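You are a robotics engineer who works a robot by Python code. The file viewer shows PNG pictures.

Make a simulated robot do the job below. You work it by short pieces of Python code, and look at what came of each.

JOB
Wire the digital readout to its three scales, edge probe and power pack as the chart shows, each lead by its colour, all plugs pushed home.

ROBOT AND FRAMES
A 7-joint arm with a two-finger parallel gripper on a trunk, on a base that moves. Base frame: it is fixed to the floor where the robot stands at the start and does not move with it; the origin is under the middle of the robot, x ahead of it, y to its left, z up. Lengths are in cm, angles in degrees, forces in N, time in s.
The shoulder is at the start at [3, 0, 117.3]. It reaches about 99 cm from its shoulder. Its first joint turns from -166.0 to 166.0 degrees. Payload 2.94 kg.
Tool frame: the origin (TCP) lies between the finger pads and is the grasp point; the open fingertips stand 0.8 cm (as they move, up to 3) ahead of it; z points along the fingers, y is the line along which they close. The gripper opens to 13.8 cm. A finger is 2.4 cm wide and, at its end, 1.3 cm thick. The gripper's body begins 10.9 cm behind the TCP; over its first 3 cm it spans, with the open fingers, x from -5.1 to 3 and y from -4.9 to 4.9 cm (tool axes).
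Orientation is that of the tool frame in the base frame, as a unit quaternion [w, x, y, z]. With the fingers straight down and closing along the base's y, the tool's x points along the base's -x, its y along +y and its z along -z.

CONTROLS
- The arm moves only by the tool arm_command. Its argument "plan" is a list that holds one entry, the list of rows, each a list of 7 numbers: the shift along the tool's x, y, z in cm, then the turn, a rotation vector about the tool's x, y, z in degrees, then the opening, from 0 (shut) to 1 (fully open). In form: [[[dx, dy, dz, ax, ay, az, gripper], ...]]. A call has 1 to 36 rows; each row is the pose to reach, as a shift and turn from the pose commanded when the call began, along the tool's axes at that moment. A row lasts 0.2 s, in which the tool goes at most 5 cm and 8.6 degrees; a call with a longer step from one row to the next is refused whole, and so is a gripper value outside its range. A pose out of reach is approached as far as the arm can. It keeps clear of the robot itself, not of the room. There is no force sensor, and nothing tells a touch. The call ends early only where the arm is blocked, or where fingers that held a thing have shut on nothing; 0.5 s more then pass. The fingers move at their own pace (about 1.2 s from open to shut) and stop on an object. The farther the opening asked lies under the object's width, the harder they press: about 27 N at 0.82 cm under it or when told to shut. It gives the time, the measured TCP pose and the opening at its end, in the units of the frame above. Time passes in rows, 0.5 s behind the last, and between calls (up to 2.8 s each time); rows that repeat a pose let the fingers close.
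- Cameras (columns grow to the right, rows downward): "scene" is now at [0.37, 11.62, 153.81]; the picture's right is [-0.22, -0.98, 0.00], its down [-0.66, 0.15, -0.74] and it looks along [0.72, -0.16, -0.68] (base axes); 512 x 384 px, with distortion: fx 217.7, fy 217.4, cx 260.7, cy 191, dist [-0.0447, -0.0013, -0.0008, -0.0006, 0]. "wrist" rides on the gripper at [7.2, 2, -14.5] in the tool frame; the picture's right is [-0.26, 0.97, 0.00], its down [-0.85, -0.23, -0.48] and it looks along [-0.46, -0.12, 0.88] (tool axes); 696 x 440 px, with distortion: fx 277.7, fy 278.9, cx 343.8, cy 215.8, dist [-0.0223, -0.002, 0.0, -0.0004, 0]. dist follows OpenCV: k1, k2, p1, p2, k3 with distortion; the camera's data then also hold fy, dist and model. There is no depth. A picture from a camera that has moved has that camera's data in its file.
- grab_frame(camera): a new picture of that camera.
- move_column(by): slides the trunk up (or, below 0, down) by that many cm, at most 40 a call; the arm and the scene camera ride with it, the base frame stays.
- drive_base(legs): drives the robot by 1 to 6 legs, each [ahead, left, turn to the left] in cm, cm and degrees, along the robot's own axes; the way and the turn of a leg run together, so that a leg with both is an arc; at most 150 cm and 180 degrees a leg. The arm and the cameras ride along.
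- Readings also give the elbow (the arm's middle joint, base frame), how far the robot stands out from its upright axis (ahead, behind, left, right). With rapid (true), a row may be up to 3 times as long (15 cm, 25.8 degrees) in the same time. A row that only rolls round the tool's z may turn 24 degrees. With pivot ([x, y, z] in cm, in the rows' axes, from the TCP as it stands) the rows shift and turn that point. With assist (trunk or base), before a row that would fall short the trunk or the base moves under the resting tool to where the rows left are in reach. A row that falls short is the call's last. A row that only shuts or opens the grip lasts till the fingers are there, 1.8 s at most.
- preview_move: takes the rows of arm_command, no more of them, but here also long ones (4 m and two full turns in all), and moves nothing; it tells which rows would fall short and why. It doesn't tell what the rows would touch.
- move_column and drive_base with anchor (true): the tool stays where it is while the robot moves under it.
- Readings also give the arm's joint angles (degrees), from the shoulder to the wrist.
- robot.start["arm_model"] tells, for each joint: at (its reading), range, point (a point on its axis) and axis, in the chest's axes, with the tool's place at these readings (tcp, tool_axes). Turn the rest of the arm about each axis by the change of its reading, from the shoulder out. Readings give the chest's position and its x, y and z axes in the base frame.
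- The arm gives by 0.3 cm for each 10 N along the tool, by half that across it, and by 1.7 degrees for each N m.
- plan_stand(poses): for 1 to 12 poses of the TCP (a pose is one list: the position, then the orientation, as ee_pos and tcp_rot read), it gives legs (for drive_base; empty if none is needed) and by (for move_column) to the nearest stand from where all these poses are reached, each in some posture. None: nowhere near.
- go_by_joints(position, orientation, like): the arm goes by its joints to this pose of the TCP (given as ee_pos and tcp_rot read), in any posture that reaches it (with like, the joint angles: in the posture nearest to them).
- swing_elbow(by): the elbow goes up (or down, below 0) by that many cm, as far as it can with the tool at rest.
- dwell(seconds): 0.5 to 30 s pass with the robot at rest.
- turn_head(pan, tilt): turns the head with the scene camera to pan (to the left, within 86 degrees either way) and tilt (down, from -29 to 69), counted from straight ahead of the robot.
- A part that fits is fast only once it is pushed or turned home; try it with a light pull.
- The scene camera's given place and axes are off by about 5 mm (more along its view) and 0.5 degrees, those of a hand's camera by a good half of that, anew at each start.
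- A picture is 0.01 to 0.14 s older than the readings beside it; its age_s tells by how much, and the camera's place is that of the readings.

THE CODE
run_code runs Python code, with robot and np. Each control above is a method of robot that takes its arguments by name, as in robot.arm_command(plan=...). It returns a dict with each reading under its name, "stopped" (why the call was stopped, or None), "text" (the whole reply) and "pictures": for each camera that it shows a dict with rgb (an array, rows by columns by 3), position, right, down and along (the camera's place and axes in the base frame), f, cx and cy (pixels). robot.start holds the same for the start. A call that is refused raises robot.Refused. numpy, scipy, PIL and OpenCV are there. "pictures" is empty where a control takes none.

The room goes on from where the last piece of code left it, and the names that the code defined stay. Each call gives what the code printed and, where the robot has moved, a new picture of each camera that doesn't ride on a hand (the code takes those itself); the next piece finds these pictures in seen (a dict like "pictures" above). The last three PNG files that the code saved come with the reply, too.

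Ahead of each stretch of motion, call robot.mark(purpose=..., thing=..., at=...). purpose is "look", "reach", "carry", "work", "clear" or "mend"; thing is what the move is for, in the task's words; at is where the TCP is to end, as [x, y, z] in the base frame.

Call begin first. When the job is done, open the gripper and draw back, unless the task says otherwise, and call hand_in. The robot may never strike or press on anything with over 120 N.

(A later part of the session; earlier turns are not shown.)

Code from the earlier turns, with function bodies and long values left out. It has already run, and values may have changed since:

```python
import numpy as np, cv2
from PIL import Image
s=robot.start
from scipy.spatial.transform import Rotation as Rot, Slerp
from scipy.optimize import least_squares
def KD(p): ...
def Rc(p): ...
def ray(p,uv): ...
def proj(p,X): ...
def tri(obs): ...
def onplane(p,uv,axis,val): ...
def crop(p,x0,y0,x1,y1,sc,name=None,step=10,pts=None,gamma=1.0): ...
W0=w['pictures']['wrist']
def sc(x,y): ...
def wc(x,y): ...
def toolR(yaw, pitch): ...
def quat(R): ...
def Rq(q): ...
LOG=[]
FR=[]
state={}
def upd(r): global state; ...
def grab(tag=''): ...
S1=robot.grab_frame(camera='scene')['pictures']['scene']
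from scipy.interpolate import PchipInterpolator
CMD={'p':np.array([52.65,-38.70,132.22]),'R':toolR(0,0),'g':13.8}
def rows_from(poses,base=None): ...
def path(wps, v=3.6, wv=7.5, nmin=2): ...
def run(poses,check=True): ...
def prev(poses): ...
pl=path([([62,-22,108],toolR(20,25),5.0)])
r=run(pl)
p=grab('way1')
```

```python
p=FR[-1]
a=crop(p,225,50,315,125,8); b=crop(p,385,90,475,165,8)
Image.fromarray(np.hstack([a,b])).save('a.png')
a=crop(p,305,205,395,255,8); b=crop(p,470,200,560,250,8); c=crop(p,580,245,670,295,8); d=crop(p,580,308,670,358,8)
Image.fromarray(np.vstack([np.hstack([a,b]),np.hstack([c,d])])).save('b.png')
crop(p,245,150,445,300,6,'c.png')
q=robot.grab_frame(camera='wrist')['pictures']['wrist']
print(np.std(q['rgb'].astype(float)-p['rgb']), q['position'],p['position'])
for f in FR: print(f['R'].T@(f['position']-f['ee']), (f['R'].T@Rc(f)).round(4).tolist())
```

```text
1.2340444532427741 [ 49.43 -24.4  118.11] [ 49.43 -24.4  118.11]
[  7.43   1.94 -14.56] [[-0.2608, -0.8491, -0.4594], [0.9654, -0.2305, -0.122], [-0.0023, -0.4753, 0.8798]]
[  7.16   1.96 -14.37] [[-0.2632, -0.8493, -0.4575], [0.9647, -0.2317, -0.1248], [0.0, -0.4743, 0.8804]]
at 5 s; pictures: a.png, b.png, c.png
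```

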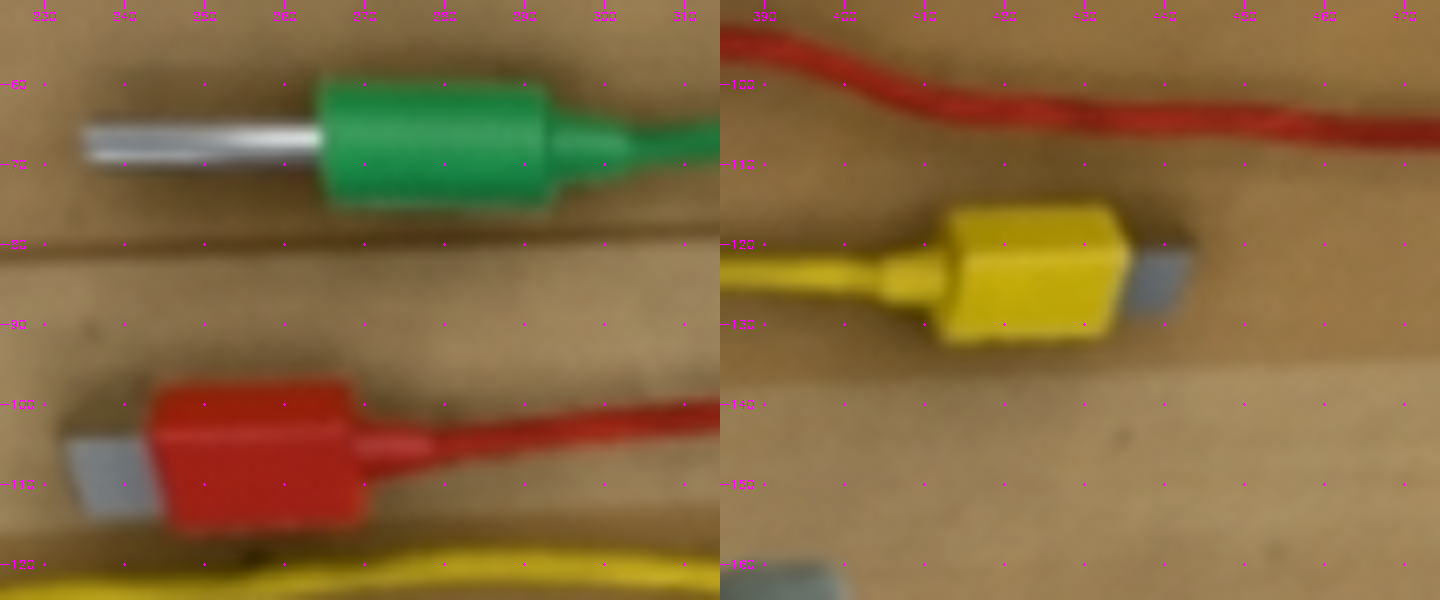

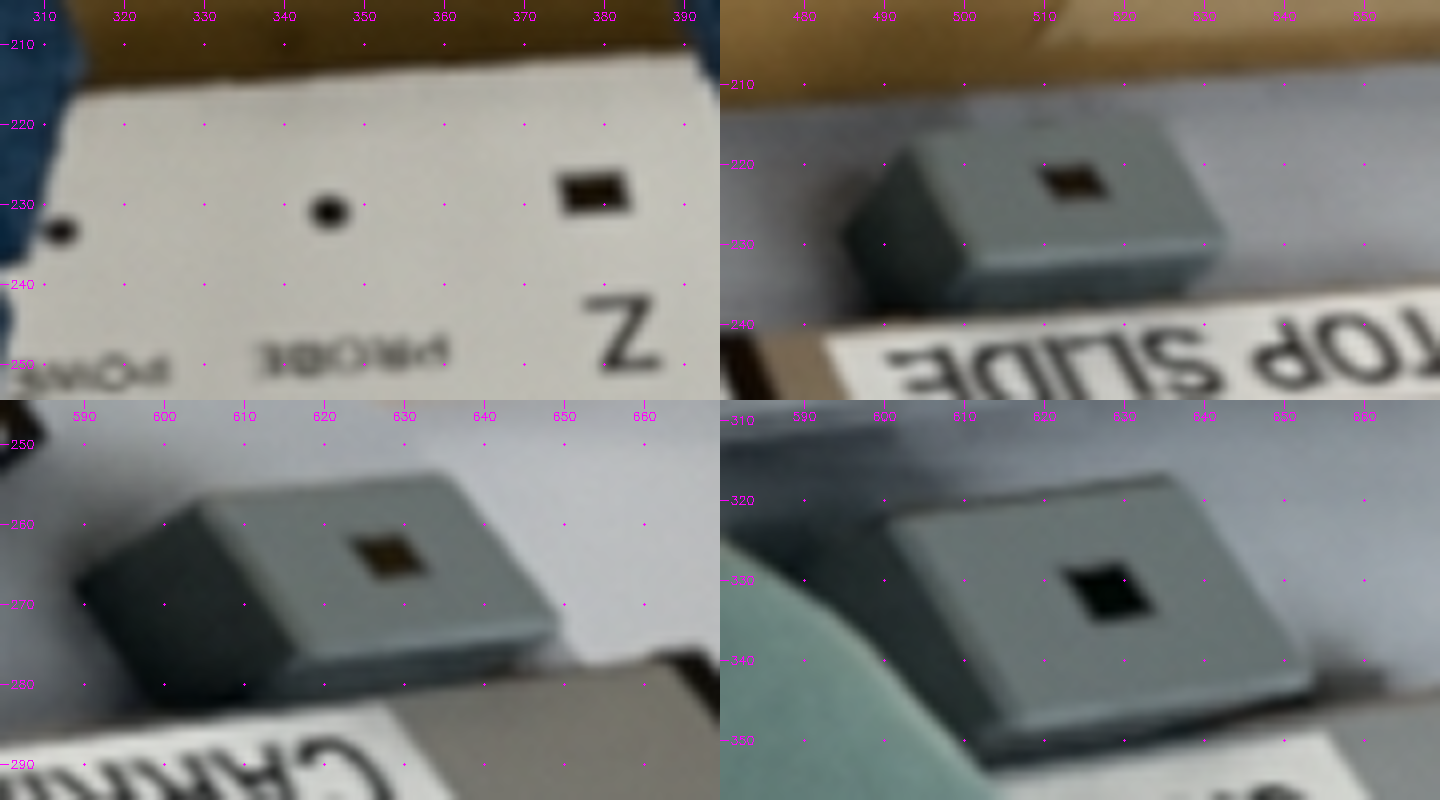

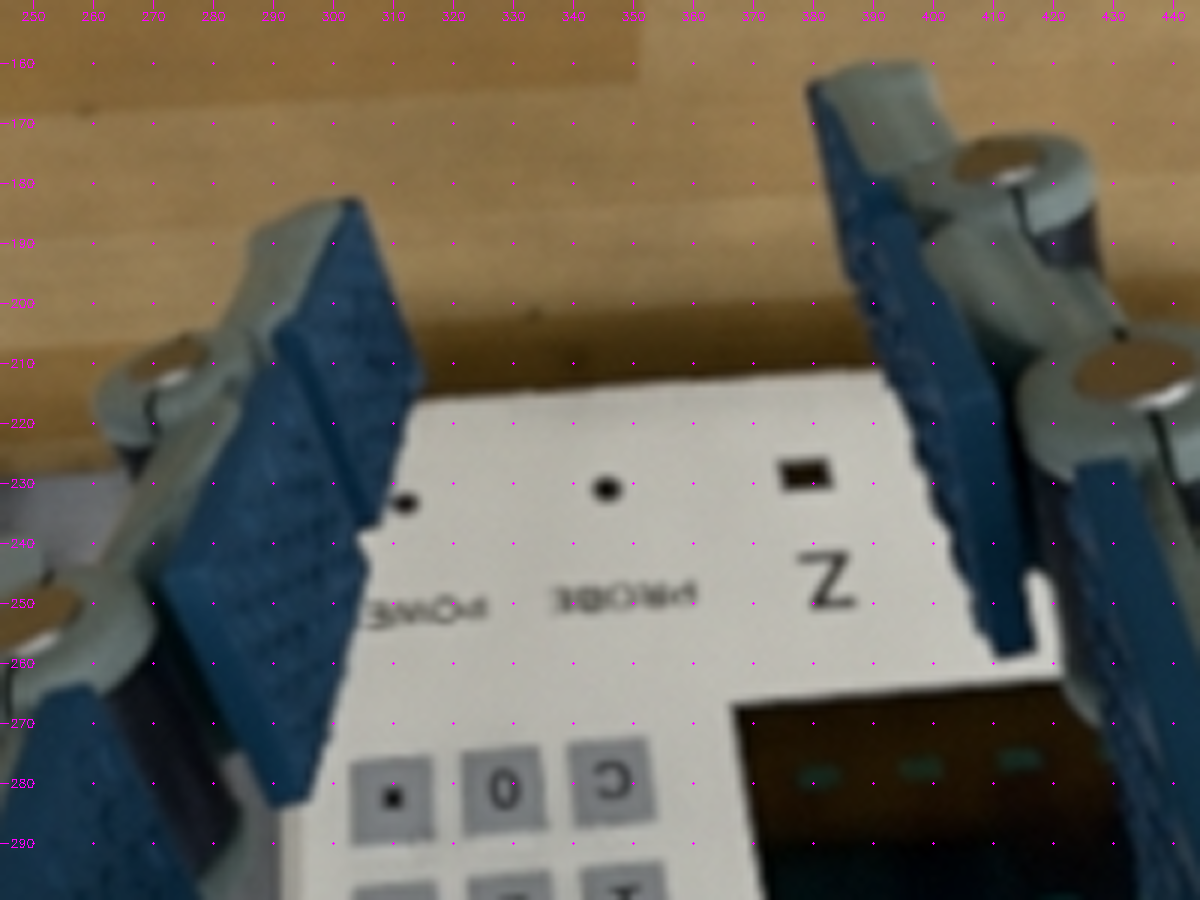

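```python
W0['ee']=np.array(s['ee_pos']);W0['R']=Rq(s['tcp_rot']);W0['w']=13.82
Rtc=Rot.from_matrix([f['R'].T@Rc(f) for f in [W0]+FR]).mean().as_matrix()
ttc=np.array([7.2,2,-14.5])
def mkcam(pos,R,like=W0):
    return dict(position=np.array(pos),right=R[:,0],down=R[:,1],along=R[:,2],f=like['f'],fy=like['fy'],cx=like['cx'],cy=like['cy'],dist=like['dist'])
TC=mkcam(ttc,Rtc)
print(Rtc.round(4).tolist())
for uv in [(304,182.5),(315.3,212),(292,206),(307,237),(274,245),(295,283),(306,244)]: print(uv,onplane(TC,uv,1,-2.5),onplane(TC,uv,0,1.1),onplane(TC,uv,0,-1.1))
print(onplane(TC,(379,163.5),0,1.1))
r_=least_squares(lambda x:np.r_[proj(TC,[x[0],x[1]-2.5,x[2]])[0]-(304,182.5),proj(TC,[x[0],x[1]+2.5,x[2]])[0]-(379,163.5)],[1,0,3]);print(r_.x,r_.fun)
F0,F1=FR
print('yel',tri([(W0,wc(903,465)),(F0,wc(1003,298)),(F1,(423.5,123.7))]))
print('red',tri([(W0,wc(738,491)),(F0,wc(810,334)),(F1,(256.5,106.3))]))
print('probe',tri([(W0,(428.2,300.5)),(F0,wc(945,467)),(F1,(345.5,230.9))]))
print('power',tri([(W0,(408.7,305.6)),(F0,wc(898,480)),(F1,(311.8,233.2))]))
print('top',tri([(F0,wc(1217,401)),(F1,(513.6,222.2))]))
```

```text
[[-0.2617, -0.8493, -0.4585], [0.9652, -0.231, -0.1229], [-0.0015, -0.4746, 0.8802]]
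(304, 182.5) [ 1.05 -2.5   3.54] [ 1.1  -2.46  3.39] [-1.1  -4.07  9.85]
(315.3, 212) [-1.44 -2.5   3.74] [ 1.1  -1.18 -1.62] [-1.1  -2.32  3.02]
(292, 206) [ 1.41 -2.5  -0.81] [ 1.1  -2.74 -0.09] [-1.1  -4.45  5.11]
(307, 237) [-0.99 -2.5  -0.35] [ 1.1  -1.35 -3.95] [-1.1  -2.56 -0.15]
(274, 245) [ 1.64 -2.5  -4.91] [ 1.1  -2.94 -3.98] [-1.1  -4.72 -0.18]
(295, 283) [-0.77 -2.5  -4.61] [ 1.1  -1.44 -6.93] [-1.1  -2.69 -4.2 ]
(306, 244) [-1.04 -2.5  -1.01] [ 1.1  -1.33 -4.52] [-1.1  -2.53 -0.92]
[1.1  2.79 3.29]
[1.38 0.25 2.52] [ 0.06  0.24 -0.06 -0.23]
yel (array([68.67, -8.74, 88.85]), array([ 0.1 , -0.35, -1.21,  0.06,  0.68,  0.39]))
red (array([ 67.18, -29.1 ,  88.76]), array([ 0.54, -0.31, -0.94, -0.7 ,  0.1 ,  0.5 ]))
probe (array([ 84.63, -17.58,  93.92]), array([ 0.42, -0.13, -1.  , -0.15,  0.43,  0.33]))
power (array([ 85.07, -22.8 ,  93.86]), array([ 0.25, -0.33, -0.72, -0.07,  0.31,  0.35]))
top (array([84.88, 12.63, 92.92]), array([-0.34,  0.34,  0.39, -0.1 ]))
at 5 s; pictures: none, as the robot has not moved
```

```python
a=onplane(F1,(414.7,121.6),2,89.4);b=onplane(F1,(435.6,121.2),2,89.4);c=onplane(F1,(412.2,132.4),2,89.4);d=onplane(F1,(432.7,131.6),2,89.4)
print(a,b,c,d,np.degrees(np.arctan2(*(b+d-a-c)[[1,0]])))
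Rg=toolR(103,25)
pl=path([(np.array([68.5,-8.9,88.9])-Rg[:,2]*10.5,Rg,4.0)])
if 'every row' in prev(pl):
    r=run(pl)
    p=grab('yelL hover')
    crop(p,0,0,696,440,2,'w.png',step=50);
```

```text
[ 68.01 -10.37  89.4 ] [67.85 -7.68 89.4 ] [ 69.57 -10.21  89.4 ] [69.36 -7.5  89.4 ] 93.95754763857443
13 every row is in reach
t 7.6 pos [69.45, -13.27, 98.46] rot [-0.134, 0.763, -0.609, -0.169] w 4.11 J [31.0, 38.8, 23.5, 95.7, 9.6, 58.8, -119.5]  
  meas-cmd [-0.05 -0.05  0.04] [-0.1   0.06 -0.17]
at 8 s; pictures: scene, w.png
```

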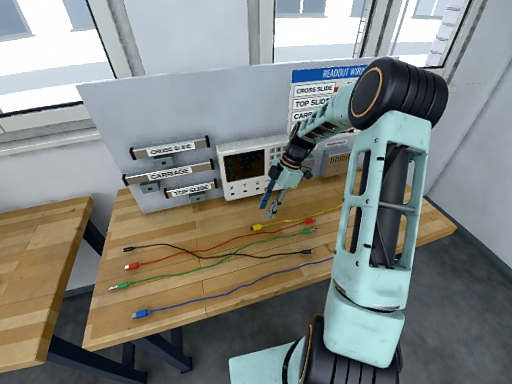

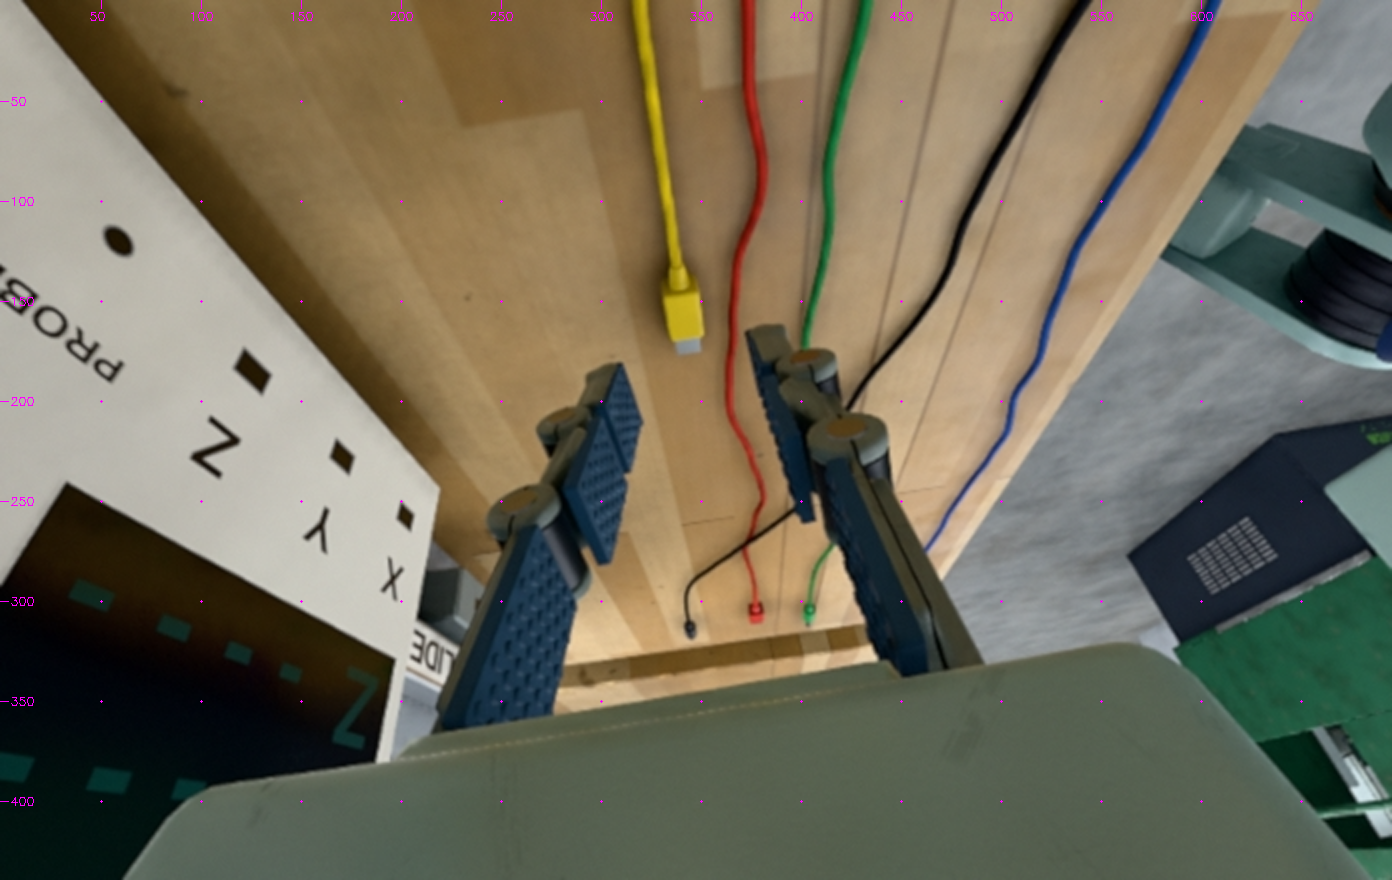

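```python
W0['id']=-1;W0['tag']='start'
FR.insert(0,W0)
for i,f in enumerate(FR): f['id']=i
def gray(p):
    if 'gr' not in p: p['gr']=cv2.cvtColor(p['rgb'],cv2.COLOR_RGB2GRAY).astype(np.float32)
    return p['gr']
def blob(p,uv,r=8):
    g=gray(p);u,v=int(round(uv[0])),int(round(uv[1]));sc_=8
    sub=cv2.resize(g[v-r:v+r+1,u-r:u+r+1],None,fx=sc_,fy=sc_,interpolation=cv2.INTER_CUBIC)
    c=sub.shape[0]//2; cen=sub[c-16:c+16,c-16:c+16]; lo=cen.min(); iy,ix=np.unravel_index(cen.argmin(),cen.shape)
    hi=np.percentile(sub,65); m=(sub<(lo+hi)/2).astype(np.uint8)
    n,lab=cv2.connectedComponents(m); ys,xs=np.nonzero(lab==lab[c-16+iy,c-16+ix])
    return np.array([u-r+(xs.mean()+.5)/sc_-.5,v-r+(ys.mean()+.5)/sc_-.5])
def ortho(p,O,e1,e2,n1,n2,res,col=True):
    a,b=np.meshgrid(np.arange(n1)*res,np.arange(n2)*res)
    X=np.array(O)+a[...,None]*np.array(e1)+b[...,None]*np.array(e2)
    uv=fproj(p,X.reshape(-1,3)).reshape(n2,n1,2).astype(np.float32)
    return cv2.remap(p['rgb'] if col else gray(p),uv[...,0],uv[...,1],cv2.INTER_CUBIC)
def fproj(p,X,R=None,pos=None):
    R=Rc(p) if R is None else R; pos=p['position'] if pos is None else pos
    Y=(np.atleast_2d(X)-pos)@R; z=np.maximum(Y[:,2],1e-3); x=Y[:,0]/z;y=Y[:,1]/z; r2=np.minimum(x*x+y*y,4)
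    k1,k2,p1,p2,k3=p['dist']; d=1+k1*r2+k2*r2*r2
    return np.c_[p['f']*(x*d+2*p1*x*y+p2*(r2+2*x*x))+p['cx'],p['fy']*(y*d+p1*(r2+2*y*y)+2*p2*x*y)+p['cy']]
OBS={}
def ob(n,i,uv,sig=0.25): OBS.setdefault(n,{})[i]=(np.array(uv,float),np.eye(2)/sig if np.isscalar(sig) else sig)
for n,i,uv,r_ in [('X',0,wc(980,570),7),('Y',0,wc(938,581),7),('Z',0,wc(897,592),7),('PROBE',0,wc(857,602),5),('POWER',0,wc(818,612),5),('EDGE',0,wc(731,656),5),('PACK',0,wc(627,663),5),('CROSS',0,wc(1294,661),8),('CARR',0,wc(1289,570),7),
 ('PROBE',1,wc(945,467),5),('POWER',1,wc(898,480),5),('EDGE',1,wc(797,533),5),('PACK',1,wc(674,549),5),('TOP',1,wc(1217,401),6),
 ('Z',2,(378.6,228.4),9),('PROBE',2,(345.5,230.9),6),('EDGE',2,wc(459,517),5),('PACK',2,wc(260,499),6),('TOP',2,(513.6,222.2),7),('CARR',2,(628,264),8),('CROSS',2,(628,331.6),9),
 ('PROBE',3,wc(118,241),14),('Z',3,wc(252,371),16),('Y',3,wc(342,456),13),('X',3,wc(405,516),11)]:
    ob(n,i,blob(FR[i],uv,r_))
ob('POWER',2,(311.9,233.2),.4)
for n,o in OBS.items(): print(n,*tri([(FR[i],uv) for i,(uv,_) in o.items()]))
ims=[ortho(f,[88,20,88.1],[0,-1,0],[-1,0,0],700,420,0.1) for f in FR]
Image.fromarray(np.vstack([np.hstack(ims[:2]),np.hstack(ims[2:])])).save('a.png')
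crop(FR[3],295,120,405,215,10,'b.png',step=5);
```

```text
X [83.15 -2.   93.8 ] [-0.4  -1.26 -0.32  0.39]
Y [83.58 -7.24 93.81] [-0.4  -1.21 -0.26  0.32]
Z [ 83.97 -12.51  93.89] [-0.49 -0.89 -0.42 -0.96 -0.32  0.66]
PROBE [ 84.5  -17.64  93.81] [-0.18 -0.83 -1.23 -0.56 -0.2  -0.94 -0.37  0.73]
POWER [ 85.04 -22.78  93.88] [ 0.15 -0.31 -0.66 -0.05  0.32  0.33]
EDGE [ 87.55 -35.23  96.15] [ 0.3  -0.24 -0.5  -0.07  0.13  0.23]
PACK [ 88.4  -50.27  93.47] [ 0.38 -0.17 -0.36 -0.01  0.    0.11]
CROSS [ 83.64  19.2  112.66] [ 0.07 -0.23 -0.09  0.15]
CARR [ 82.95  26.76 103.17] [ 0.03 -0.24 -0.06  0.16]
TOP [84.4  12.14 93.29] [-0.34  0.34  0.39 -0.1 ]
at 8 s; pictures: a.png, b.png
```

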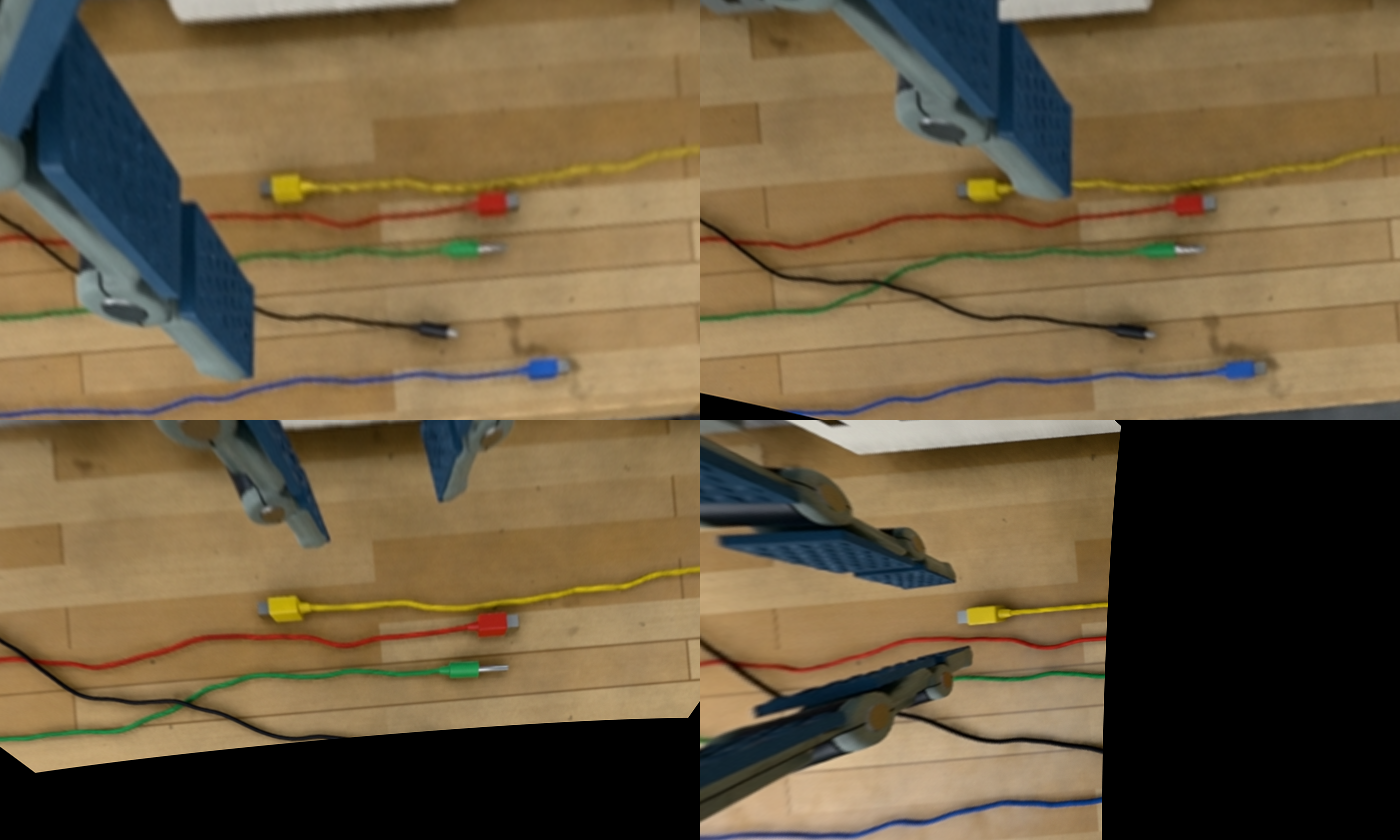

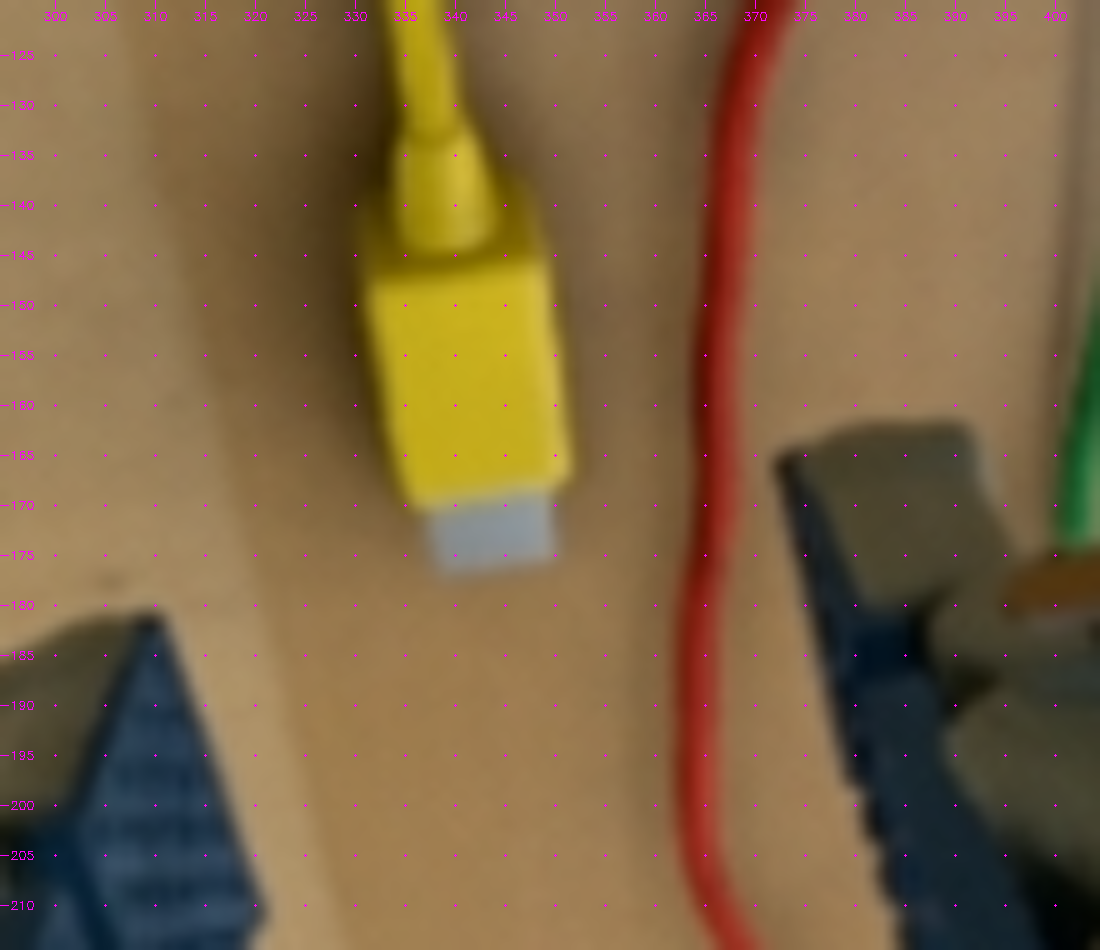

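```python
from scipy.sparse import lil_matrix
import scipy.sparse as sp, scipy.sparse.linalg as spl
def prep(f):
    if 'nomR' not in f:
        f['nomR']=Rc(f); f['nomp']=np.array(f['position'],float)
        f['tR0']=f['nomR']@Rtc.T; f['tp0']=f['nomp']-f['tR0']@ttc; f['d']=np.zeros(6)
    apply(f)
G={'he':np.zeros(6),'tz':88.1,'yaw':5.0,'off':82.65}
def rv(v): return Rot.from_rotvec(np.radians(v)).as_matrix()
def campose(f,he,d):
    tR=rv(d[3:])@f['tR0']; tp=f['tp0']+d[:3]
    return tR@rv(he[3:])@Rtc, tp+tR@(ttc+he[:3]), tR, tp
def apply(f):
    R,pos,tR,tp=campose(f,G['he'],f['d']); f.update(position=pos,right=R[:,0],down=R[:,1],along=R[:,2],tR=tR,tp=tp)
for f in FR: prep(f)
def axes(yaw=None):
    y=np.radians(G['yaw'] if yaw is None else yaw); return np.array([np.cos(y),np.sin(y),0]),np.array([-np.sin(y),np.cos(y),0]),np.array([0,0,1.])
PT={n:tri([(FR[i],uv) for i,(uv,_) in o.items()])[0] for n,o in OBS.items()}
KIND={n:('face' if n in('X','Y','Z','PROBE','POWER') else 'free') for n in PT}
def handmask(f):
    m=np.zeros((440,696),np.uint8)
    cv2.fillPoly(m,[np.array([[45,440],[90,388],[195,372],[205,360],[440,323],[575,313],[610,332],[696,435],[696,440]])],1)
    TCc=mkcam(ttc+G['he'][:3],rv(G['he'][3:])@Rtc); h=f['w']/2
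    for sg in(-1,1):
        for box in ([(x,sg*y,z) for x in(-1.5,1.6) for y,z in((h-.2,3.3),(h+1.5,3.3),(h+2.3,0),(h-.2,-7 if h>5 else -5),(h+2.5,-7 if h>5 else -5))],
                    [(x,sg*y,z) for x in(-1.6,1.7) for y,z in((h,-4),(h+2.5,-4),(1.5,-11),(4.5,-11))]):
            cv2.fillConvexPoly(m,cv2.convexHull(fproj(TCc,np.array(box)).astype(np.int32)),1)
    return m
def masks(f):
    if 'mT' not in f:
        hsv=cv2.cvtColor(cv2.GaussianBlur(f['rgb'],(0,0),.6),cv2.COLOR_RGB2HSV).astype(int);H,Sa,V=hsv[...,0],hsv[...,1],hsv[...,2]
        hm=handmask(f)
        wood=(H>=11)&(H<=23)&(Sa>40)&(Sa<195)&(V>65)&(hm==0)
        f['mT']=cv2.erode(wood.astype(np.uint8),np.ones((7,7),np.uint8),borderValue=0)
        f['mF']=cv2.erode(((hm==0)&~((Sa>110)&(V>70))).astype(np.uint8),np.ones((5,5),np.uint8),borderValue=0)
    return f['mT'],f['mF']
def plane(kind): return (np.array([0,0,1.]),G['tz']) if kind=='table' else (axes()[0],G['off'])
def backp(f,uv,nrm,off):
    K,D=KD(f); n=cv2.undistortPoints(np.array(uv,float).reshape(-1,1,2),K,D)[:,0]
    d=np.c_[n,np.ones(len(n))]@Rc(f).T; t=(off-nrm@f['position'])/(d@nrm); return f['position']+d*t[:,None]
def inside(X,kind):
    n,l,u=axes()
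    if kind=='table': return 47<X@n<80 and -84<X@l<35
    return -33.5<X@l<-6.5 and 92<X[2]<114
REF={}
def match(name,f,h=8,srch=4):
    kind=KIND[name]; X=PT[name]; fr=FR[REF[name]]; nrm,off=plane(kind); k=0 if kind=='table' else 1
    X=backp(fr,OBS[name][fr['id']][0],nrm,off)[0]
    if (X-f['position'])@f['along']<5: return
    vd=(X-f['position']);dist=np.linalg.norm(vd)
    if abs(vd@nrm)/dist<0.35: return
    uv=fproj(f,X)[0]; u,v=int(round(uv[0])),int(round(uv[1])); H=h+srch
    if not(H<=u<696-H and H<=v<440-H) or not masks(f)[k][v-h:v+h+1,u-h:u+h+1].all(): return
    g=(np.arange(3*(2*h+1))-1)/3.-h; a,b=np.meshgrid(u+g,v+g)
    q=fproj(fr,backp(f,np.c_[a.ravel(),b.ravel()],nrm,off)).reshape(*a.shape,2).astype(np.float32)
    if cv2.remap(masks(fr)[k],q[...,0],q[...,1],cv2.INTER_NEAREST).mean()<0.97: return
    scale=np.sqrt(abs(np.linalg.det(np.array([q[0,-1]-q[0,0],q[-1,0]-q[0,0]]))))/(2*h+1)
    if scale<0.4 or scale>3: return
    T=cv2.remap(gray(fr),q[...,0],q[...,1],cv2.INTER_CUBIC)
    I=gray(f)[v-H:v+H+1,u-H:u+H+1]
    if scale>1.05: T=cv2.GaussianBlur(T,(0,0),3*.85*np.sqrt(1-1/scale**2))
    elif scale<.95: I=cv2.GaussianBlur(I,(0,0),.85*np.sqrt(1/scale**2-1))
    T=np.ascontiguousarray(T[1::3,1::3])
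    C=cv2.matchTemplate(np.ascontiguousarray(I),T,cv2.TM_CCOEFF_NORMED); iy,ix=np.unravel_index(C.argmax(),C.shape)
    if C.max()<0.7: return
    d=np.array([ix-srch,iy-srch],float); yy,xx=np.mgrid[-h:h+1,-h:h+1].astype(np.float32)
    from scipy.ndimage import map_coordinates
    gy,gx=np.gradient(T)
    for it in range(8):
        J=map_coordinates(I,[yy+H+d[1],xx+H+d[0]],order=3,mode='nearest')
        A=np.c_[T.ravel()-T.mean(),gx.ravel(),gy.ravel(),np.ones(T.size),xx.ravel(),yy.ravel()]
        c=np.linalg.lstsq(A,J.ravel(),rcond=None)[0]
        if c[0]<0.3: return
        st=-c[1:3]/c[0]; d+=st
        if abs(d).max()>srch: return
        if abs(st).max()<0.01: break
    if abs(st).max()>0.08: return
    res=J.ravel()-A@c; Jd=J.ravel()-A[:,3:]@np.linalg.lstsq(A[:,3:],J.ravel(),rcond=None)[0]
    if res.var()>0.3*Jd.var(): return
    cov=np.linalg.inv(A.T@A)[1:3,1:3]*res.var()/c[0]**2*25+np.eye(2)*0.15**2
    OBS[name][f['id']]=(uv+d,np.linalg.cholesky(np.linalg.inv(cov)).T); return True
def seed(f,N=60):
    for kind,m in zip(('table','face'),masks(f)):
        m=cv2.erode(m,np.ones((17,17),np.uint8),borderValue=0)
        c=cv2.goodFeaturesToTrack(cv2.GaussianBlur(gray(f),(0,0),1),300,0.005,10,mask=m,blockSize=7)
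        if c is None: continue
        k=0
        for uv in c[:,0]:
            X=backp(f,uv,*plane(kind))[0]; dd=np.linalg.norm(X-f['position'])
            if not inside(X,kind) or (X-f['position'])@f['along']<0 or dd>75: continue
            if any(np.linalg.norm(PT[n]-X)<1.2 and np.linalg.norm(PT[n]-FR[REF[n]]['position'])<1.6*dd for n in REF): continue
            n='%s%d'%(kind,len(REF)); PT[n]=X;KIND[n]=kind;REF[n]=f['id'];ob(n,f['id'],uv,0.15);k+=1
            if k>=N: break
TRIED=set()
def matchall(redo=False):
    for n in REF:
        for f in FR:
            if f['id']!=REF[n] and (redo or (n,f['id']) not in TRIED):
                TRIED.add((n,f['id'])); OBS[n].pop(f['id'],None); match(n,f)
EXTRA=[]  # functions of the hand-eye correction giving residuals
def BA(iters=8,verbose=True):
    names=[n for n in PT if len(OBS[n])>=2]; nf=len(FR); NP=9+6*nf+3*len(names)
    for it in range(iters):
        rows=[];cols=[];vals=[];res=[];err=[]
        def add(r,blocks):
            i0=len(res); res.extend(r)
            for c0,B in blocks:
                B=np.atleast_2d(B); ii,jj=np.indices(B.shape); rows.append(i0+ii.ravel());cols.append(c0+jj.ravel());vals.append(B.ravel())
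        sh=np.array([.25]*3+[.3]*3); add(G['he']/sh,[(0,np.diag(1/sh))])
        for fn in EXTRA:
            r0=fn(G['he']); add(r0,[(0,np.array([(fn(G['he']+e*1e-3)-r0)/1e-3 for e in np.eye(6)]).T)])
        for f in FR:
            i=f['id']; sf=np.array([.06]*3+[.1]*3)*(3 if i==0 else 1); add(f['d']/sf,[(9+6*i,np.diag(1/sf))])
            ks=[k for k,n in enumerate(names) if i in OBS[n]]
            if not ks: continue
            X=np.array([PT[names[k]] for k in ks]); F=lambda he,d,X:fproj(f,X,*campose(f,he,d)[:2])
            u0=F(G['he'],f['d'],X); e=1e-3
            Jh=np.stack([(F(G['he']+e*v,f['d'],X)-u0)/e for v in np.eye(6)],-1);Jd=np.stack([(F(G['he'],f['d']+e*v,X)-u0)/e for v in np.eye(6)],-1);Jx=np.stack([(F(G['he'],f['d'],X+e*v)-u0)/e for v in np.eye(3)],-1)
            for j,k in enumerate(ks):
                uv,Wm=OBS[names[k]][i]; r=Wm@(u0[j]-uv); w_=1/np.sqrt(1+r@r/(25 if it<2 else 4)); Wm=Wm*w_; err.append(np.linalg.norm(r))
                add(r*w_,[(0,Wm@Jh[j]),(9+6*i,Wm@Jd[j]),(9+6*nf+3*k,Wm@Jx[j])])
        n_,l_,u_=axes()
        for k,n in enumerate(names):
            c0=9+6*nf+3*k
            if KIND[n]=='table': add([(PT[n][2]-G['tz'])/.01],[(c0,u_/.01),(6,[[-1/.01]])])
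            if KIND[n]=='face':
                s_=.02 if PT[n][2]<99 else .15
                add([(PT[n]@n_-G['off'])/s_],[(c0,n_/s_),(7,[[PT[n]@l_*np.pi/180/s_,-1/s_]])])
        J=sp.csr_matrix((np.concatenate(vals),(np.concatenate(rows),np.concatenate(cols))),shape=(len(res),NP))
        Hs=(J.T@J+1e-3*sp.eye(NP)).tocsc(); lu=spl.splu(Hs); dx=-lu.solve(J.T@np.array(res))
        G['he']=G['he']+dx[:6];G['tz']+=dx[6];G['yaw']+=dx[7];G['off']+=dx[8]
        for f in FR: f['d']=f['d']+dx[9+6*f['id']:15+6*f['id']]; apply(f)
        for k,n in enumerate(names): PT[n]=PT[n]+dx[9+6*nf+3*k:12+6*nf+3*k]
    sd=np.sqrt(np.diag(lu.solve(np.eye(NP)[:,:9])[:9]))
    global TC; TC=mkcam(ttc+G['he'][:3],rv(G['he'][3:])@Rtc)
    if verbose: print('BA',len(names),'pts; med err',round(np.median(err),2),'he',G['he'],'tz %.2f yaw %.2f off %.2f'%(G['tz'],G['yaw'],G['off']),'sd',sd,'nobs',[sum(f['id'] in OBS[n] for n in names) for f in FR[-5:]])
SOCK=['X','Y','Z','PROBE','POWER','EDGE','PACK','CROSS','CARR','TOP']
BA()
for f in FR[::-1][:3]: seed(f)
matchall();BA();matchall(True);BA()
for f in FR: print(f['d'])
for n in SOCK: print(n,PT[n],np.array(axes())@PT[n])
```

```text
BA 10 pts; med err 0.12 he [ 0.04 -0.01 -0.11  0.29  0.03 -0.  ] tz 88.10 yaw 4.81 off 82.76 sd [ 0.16  0.15  0.2   0.16  0.16  0.22 31.62  0.56  0.24] nobs [9, 5, 8, 4]
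BA 97 pts; med err 0.27 he [ 0.01 -0.03 -0.24  0.38 -0.06 -0.19] tz 88.03 yaw 4.70 off 82.76 sd [0.12 0.08 0.17 0.09 0.08 0.18 0.23 0.36 0.16] nobs [61, 78, 67, 23]
BA 101 pts; med err 0.27 he [ 0.03 -0.04 -0.22  0.37 -0.07 -0.19] tz 88.00 yaw 4.70 off 82.77 sd [0.12 0.08 0.17 0.09 0.08 0.18 0.23 0.36 0.16] nobs [60, 78, 72, 28]
[ 0.    0.12 -0.08 -0.04  0.01 -0.05]
[ 0.02 -0.03 -0.02  0.01 -0.01 -0.06]
[-0.04  0.02  0.04 -0.04  0.    0.04]
[ 0.02 -0.   -0.01  0.02 -0.03  0.02]
X [83.23 -2.2  94.19] [82.77 -9.02 94.19]
Y [83.66 -7.42 94.21] [ 82.77 -14.25  94.21]
Z [ 84.09 -12.63  94.22] [ 82.77 -19.48  94.22]
PROBE [ 84.51 -17.81  94.24] [ 82.77 -24.68  94.24]
POWER [ 84.94 -23.01  94.24] [ 82.77 -29.89  94.24]
EDGE [ 87.53 -35.43  96.55] [ 84.33 -42.48  96.55]
PACK [ 88.34 -50.44  94.04] [ 83.91 -57.51  94.04]
CROSS [ 83.34  18.98 112.71] [ 84.61  12.08 112.71]
CARR [ 82.69  26.48 103.18] [ 84.58  19.61 103.18]
TOP [84.   11.52 93.63] [84.66  4.59 93.63]
at 8 s; pictures: none, as the robot has not moved
```

```python
def padpts(w,z,a=1.15): return fproj(TC,np.array([(x,y*w/2,z) for x in(a,-a) for y in(-1,1)]))
a=crop(FR[1],205,200,265,260,10,pts=padpts(13.82,.8),step=5);b=crop(FR[1],440,142,500,202,10,pts=padpts(13.82,.8),step=5)
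Image.fromarray(np.hstack([a,b])).save('a.png')
crop(FR[2],285,150,405,220,10,'b.png',pts=padpts(5,2.8),step=5)
crop(FR[3],285,150,405,220,10,'c.png',pts=padpts(4.11,2.87),step=5);
```

```text
at 8 s; pictures: a.png, b.png, c.png
```

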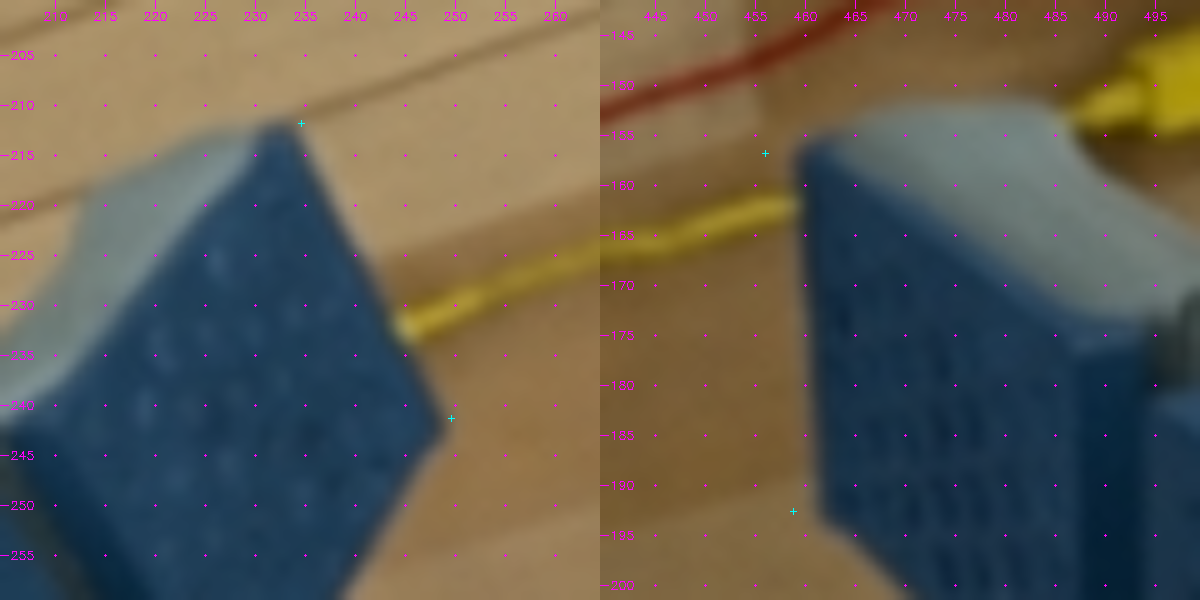

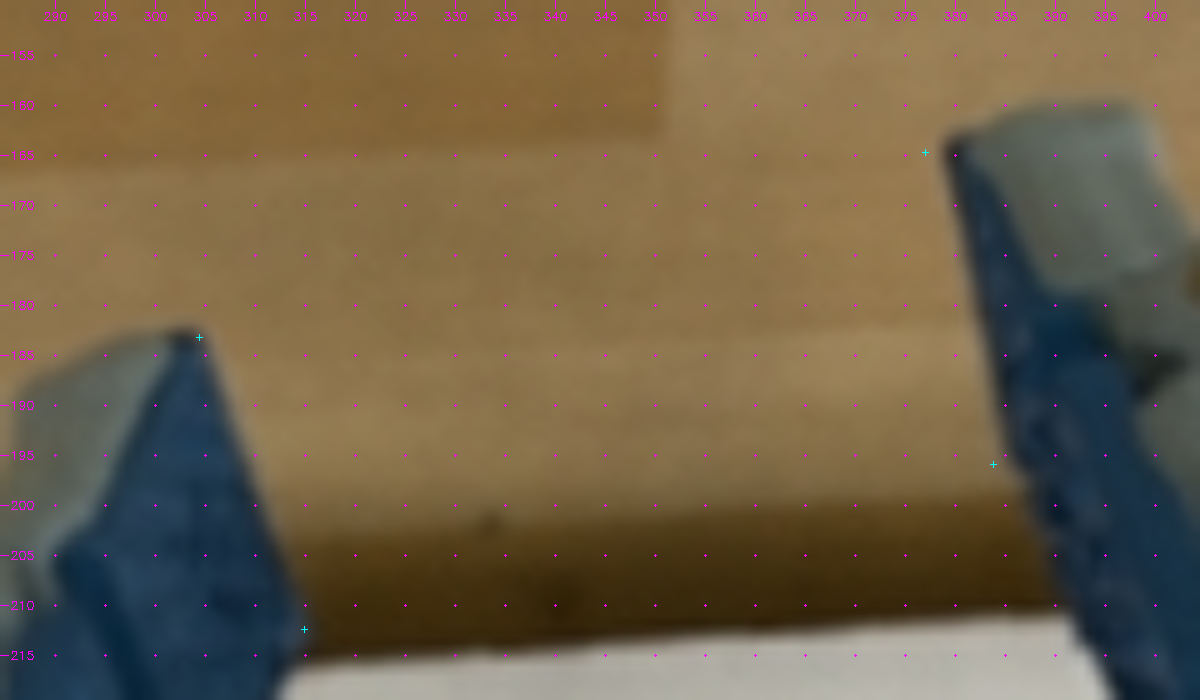

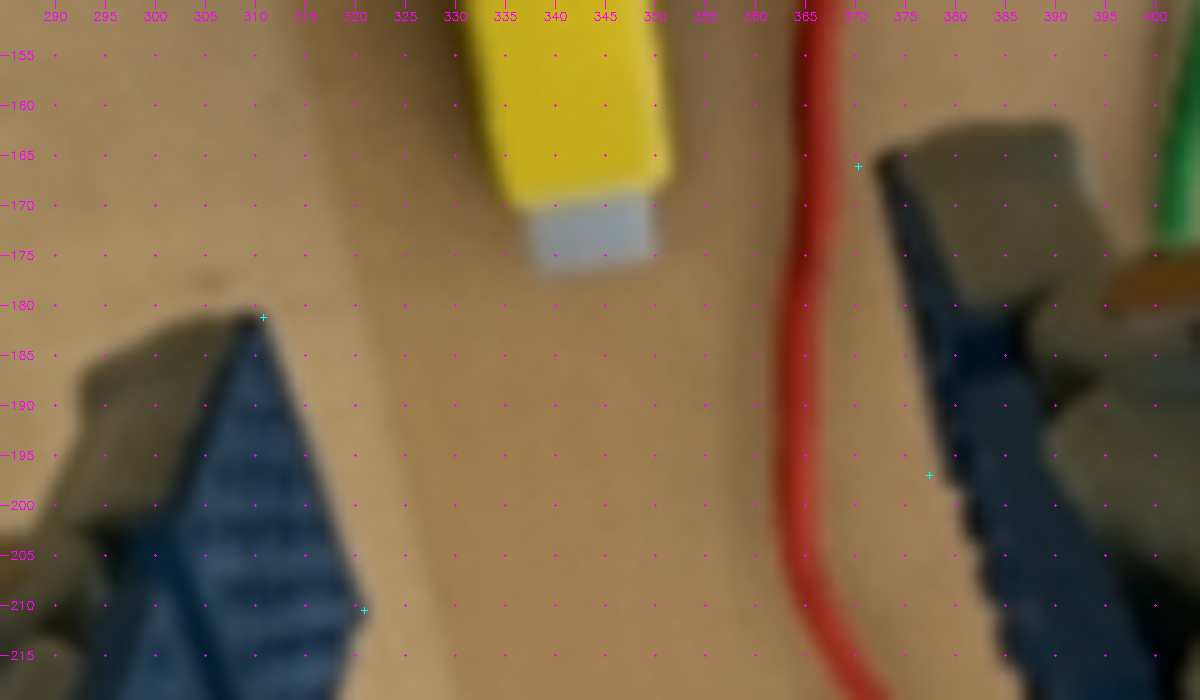

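```python
def fingres(he):
    R=rv(he[3:])@Rtc;t=ttc+he[:3];a=1.2;out=[]
    for w_,z,uvs,sg in [(13.82,.8,[(234,211.5),(459,155.7),(249.4,242.5),(461.3,193.7)],.8),(5.0,2.8,[(304.5,182),(378.8,163.4),(315.6,212.7)],1.),(4.11,2.87,[(310.7,180.4),(371.9,165),(321,211.2)],1.)]:
        X=np.array([(x,y*w_/2,z) for x in(a,-a) for y in(-1,1)])[:len(uvs)]
        out.append(((fproj(W0,X,R,t)-uvs)/sg).ravel())
    return np.concatenate(out)
EXTRA.append(fingres); BA(); print(fingres(G['he']))
for n in SOCK: print(n,PT[n],np.array(axes())@PT[n])
for n,a,b in [('rear near',(414.7,121.6),(349.2,145.3)),('front near',(435.8,121.2),(351.8,168)),('rear far',(412.2,132.6),(331.2,147.8)),('front far',(432.9,131.8),(335.3,170.8)),('tip near',(443.8,120.7),(350.3,175.2)),('tip far',(441,128.7),(338.3,177.2))]:
    print(n,*tri([(FR[2],a),(FR[3],b)]))
# plug frame: origin at shoulder centre (front of body), x toward the tip, z up
DIM={'L':2.6,'W':1.6,'H':1.2,'l':1.1,'w':1.2,'h':0.75}
def boxedges(x0,x1,w,h):
    V=[np.array([x,y*w/2,z*h/2]) for x in(x0,x1) for y in(-1,1) for z in(-1,1)]
    return [(V[i],V[j]) for i in range(8) for j in range(i) if bin(i^j).count('1')==1]
def draw(p,segs,cen,half=35,sc=10,gamma=1.):
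    uv=fproj(p,cen)[0];x0=max(0,int(uv[0]-half));y0=max(0,int(uv[1]-half))
    im=crop(p,x0,y0,x0+2*half,y0+2*half,sc,step=10,gamma=gamma)
    for sg in segs:
        q=(fproj(p,np.array(sg[:2]))-[x0,y0]+.5)*sc-.5
        cv2.line(im,tuple((q[0]*16).astype(int).tolist()),tuple((q[1]*16).astype(int).tolist()),sg[2] if len(sg)>2 else (0,255,255),1,cv2.LINE_AA,4)
    out=np.zeros((2*half*sc,2*half*sc,3),np.uint8);out[:im.shape[0],:im.shape[1]]=im
    return out
def plugsegs(o,R,D=DIM): return [(o+R@a,o+R@b) for a,b in boxedges(-D['L'],0,D['W'],D['H'])]+[(o+R@a,o+R@b,(255,0,255)) for a,b in boxedges(0,D['l'],D['w'],D['h'])]
def Rz(y): return rv([0,0,y])
```

```text
BA 101 pts; med err 0.28 he [-0.01 -0.15 -0.06  0.3  -0.11 -0.32] tz 87.87 yaw 4.83 off 82.81 sd [0.03 0.04 0.05 0.08 0.07 0.12 0.08 0.33 0.13] nobs [60, 78, 72, 28]
[ 0.04 -0.32 -0.92  0.21  0.46 -0.32 -0.45 -0.1   0.24  0.38 -0.66  0.46  0.    0.45  0.48 -0.01 -0.58  0.21  0.68  0.07]
X [83.28 -2.11 94.07] [82.81 -9.11 94.07]
Y [83.72 -7.33 94.09] [ 82.81 -14.35  94.09]
Z [ 84.16 -12.54  94.1 ] [ 82.81 -19.58  94.1 ]
PROBE [ 84.6  -17.72  94.12] [ 82.81 -24.78  94.12]
POWER [ 85.04 -22.92  94.12] [ 82.81 -29.99  94.12]
EDGE [ 87.65 -35.34  96.42] [ 84.37 -42.59  96.42]
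PACK [ 88.5  -50.34  93.9 ] [ 83.95 -57.61  93.9 ]
CROSS [ 83.31  19.06 112.62] [ 84.62  11.98 112.62]
CARR [ 82.65  26.57 103.1 ] [ 84.59  19.52 103.1 ]
TOP [84.04 11.66 93.5 ] [84.73  4.55 93.5 ]
rear near [ 68.18 -10.44  89.25] [ 0.07  0.06  0.02 -0.06]
front near [67.94 -7.77 89.3 ] [-0.11 -0.11 -0.03  0.11]
rear far [ 69.77 -10.3   89.24] [-0.17 -0.14 -0.04  0.14]
front far [69.52 -7.55 89.26] [-0.14 -0.14 -0.04  0.14]
tip near [68.04 -6.53 88.97] [-0.03 -0.03 -0.01  0.03]
tip far [69.23 -6.41 88.97] [ 0.07  0.07  0.02 -0.07]
at 8 s; pictures: none, as the robot has not moved
```

```python
DIM.update(L=2.7,W=1.6,H=1.4,l=1.2,w=1.2,h=0.8)
n_,l_,u_=axes()
o=np.array([68.73,-7.66,88.57]);Rp=Rz(95)
for uv in [(372,120),(368,130),(366.5,145),(366,160),(365.5,175),(364.3,190)]: print(Rp.T@(onplane(FR[3],uv,2,G['tz']+.22)-o))
Image.fromarray(np.hstack([draw(FR[i],plugsegs(o,Rp),o-Rp[:,0]) for i in(2,3)])).save('a.png')
ims=[ortho(FR[i],PT[n]+1.5*l_+1.5*u_,-l_,-u_,300,300,.01) for n,i in(('Z',3),('Y',3),('PROBE',3),('PACK',2))]
for im in ims:
    g=im.mean(2);th=(g[140:160,140:160].mean()+g[:20].mean())/2;print((g[150]<th).sum(),(g[:,150]<th).sum())
Image.fromarray(np.hstack(ims)).save('b.png')
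```

```text
[-4.1   3.02 -0.48]
[-3.14  2.64 -0.48]
[-1.52  2.44 -0.48]
[ 0.31  2.33 -0.48]
[ 2.35  2.2  -0.48]
[ 4.64  1.98 -0.48]
133 92
132 92
79 76
53 58
at 8 s; pictures: a.png, b.png
```

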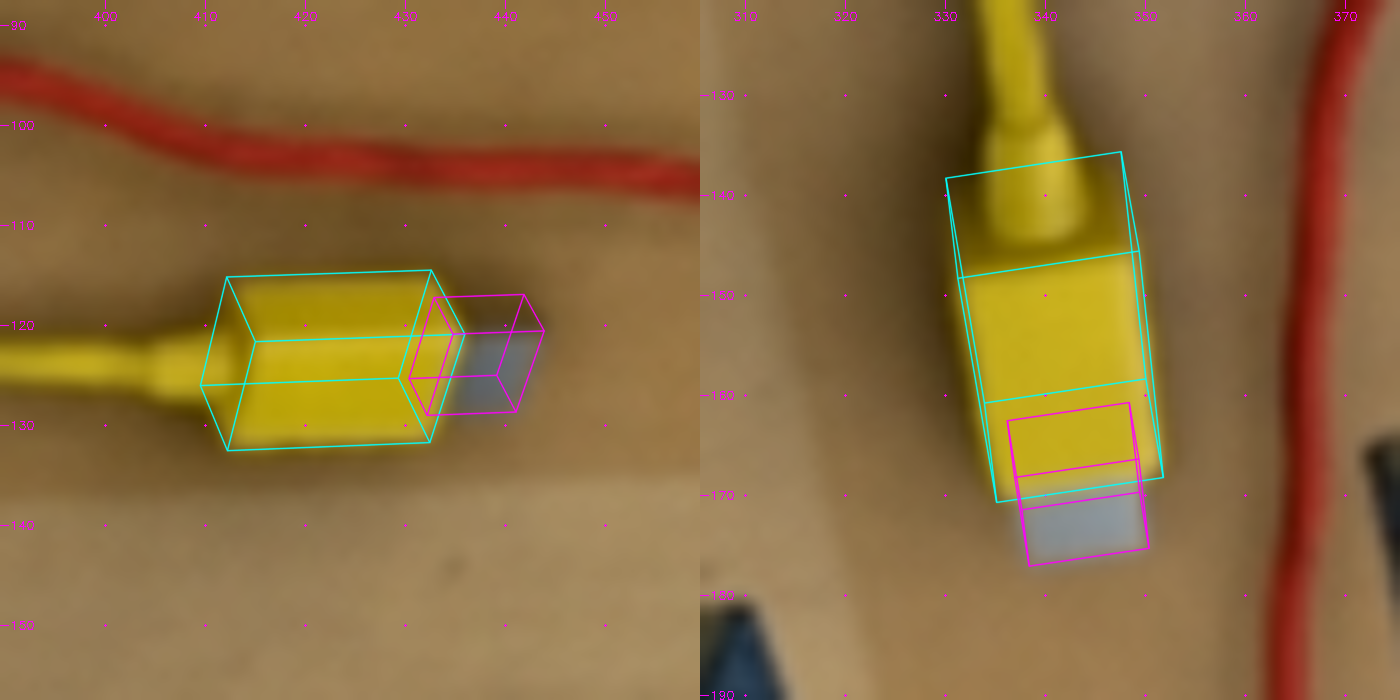

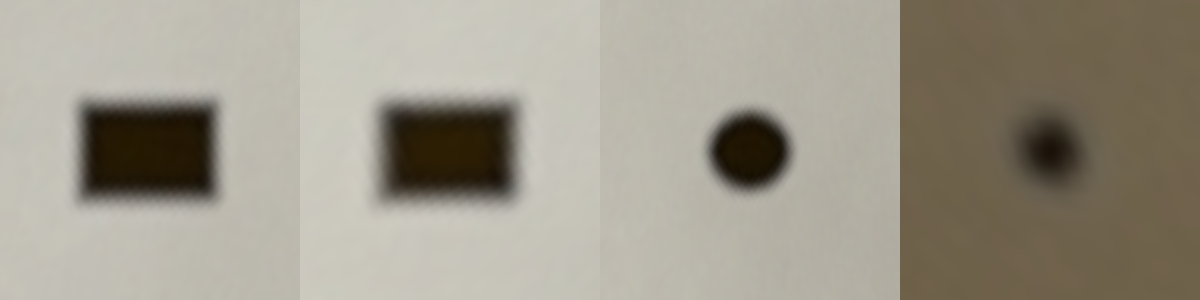

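```python
PITCH=20
def look(tag,sd=True,verbose=True):
    p=grab(tag)
    acc=p['rgb'].astype(np.float32)
    for k in range(2): acc+=robot.grab_frame(camera='wrist')['pictures']['wrist']['rgb']
    p['rgb']=(acc/3+.5).astype(np.uint8); p['cmdp']=CMD['p'].copy();p['cmdR']=CMD['R'].copy()
    prep(p); matchall(); BA(3,False)
    if sd: seed(p,25); matchall()
    BA(4,verbose)
    print('frame',p['id'],'d',p['d'],'true-cmd',p['tp']-CMD['p'],Rot.from_matrix(p['tR']@CMD['R'].T).as_rotvec(degrees=True))
    return p
def anchor(p): CMD.update(p=p['tp'].copy(),R=p['tR'].copy())
def grasp_pose(o,yaw,back=2.6,clr=0.2,pitch=PITCH):
    R=toolR(yaw,pitch); t=np.radians(pitch)
    q=np.array(o)-Rz(yaw)[:,0]*back; q[2]=G['tz']+clr+3*np.cos(t)+1.2*np.sin(t); return q,R
print(FR[3]['tp']-CMD['p'],Rot.from_matrix(FR[3]['tR']@CMD['R'].T).as_rotvec(degrees=True))
anchor(FR[3])
q,Rg=grasp_pose(o,95)
robot.mark(purpose='reach',thing='yellow lead, first plug',at=q.tolist())
r=run(path([(q+[0,0,2.2],Rg,2.3),(q,Rg,2.3)],v=1.6,wv=4))
p=look('yelL pre')
Image.fromarray(draw(p,plugsegs(o,Rp),o-Rp[:,0],half=50)).save('a.png')
```

```text
[-0.02 -0.03  0.03] [-0.03 -0.05 -0.23]
t 9.5 pos [68.91, -10.14, 91.31] rot [-0.117, 0.728, -0.663, -0.128] w 2.32 J [24.9, 41.4, 20.8, 104.0, 8.9, 41.6, -110.7]  
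  meas-cmd [-0.05  0.11  0.01] [-0.02 -0.04  0.34]
BA 134 pts; med err 0.33 he [-0.02 -0.13 -0.04  0.36 -0.11 -0.29] tz 87.93 yaw 4.82 off 82.80 sd [0.03 0.04 0.05 0.07 0.06 0.12 0.07 0.3  0.1 ] nobs [60, 83, 76, 56, 45]
frame 4 d [-0.06  0.06 -0.06 -0.02 -0.05  0.03] true-cmd [0.   0.09 0.01] [ 0.09 -0.28  0.23]
at 9 s; pictures: scene, a.png
```

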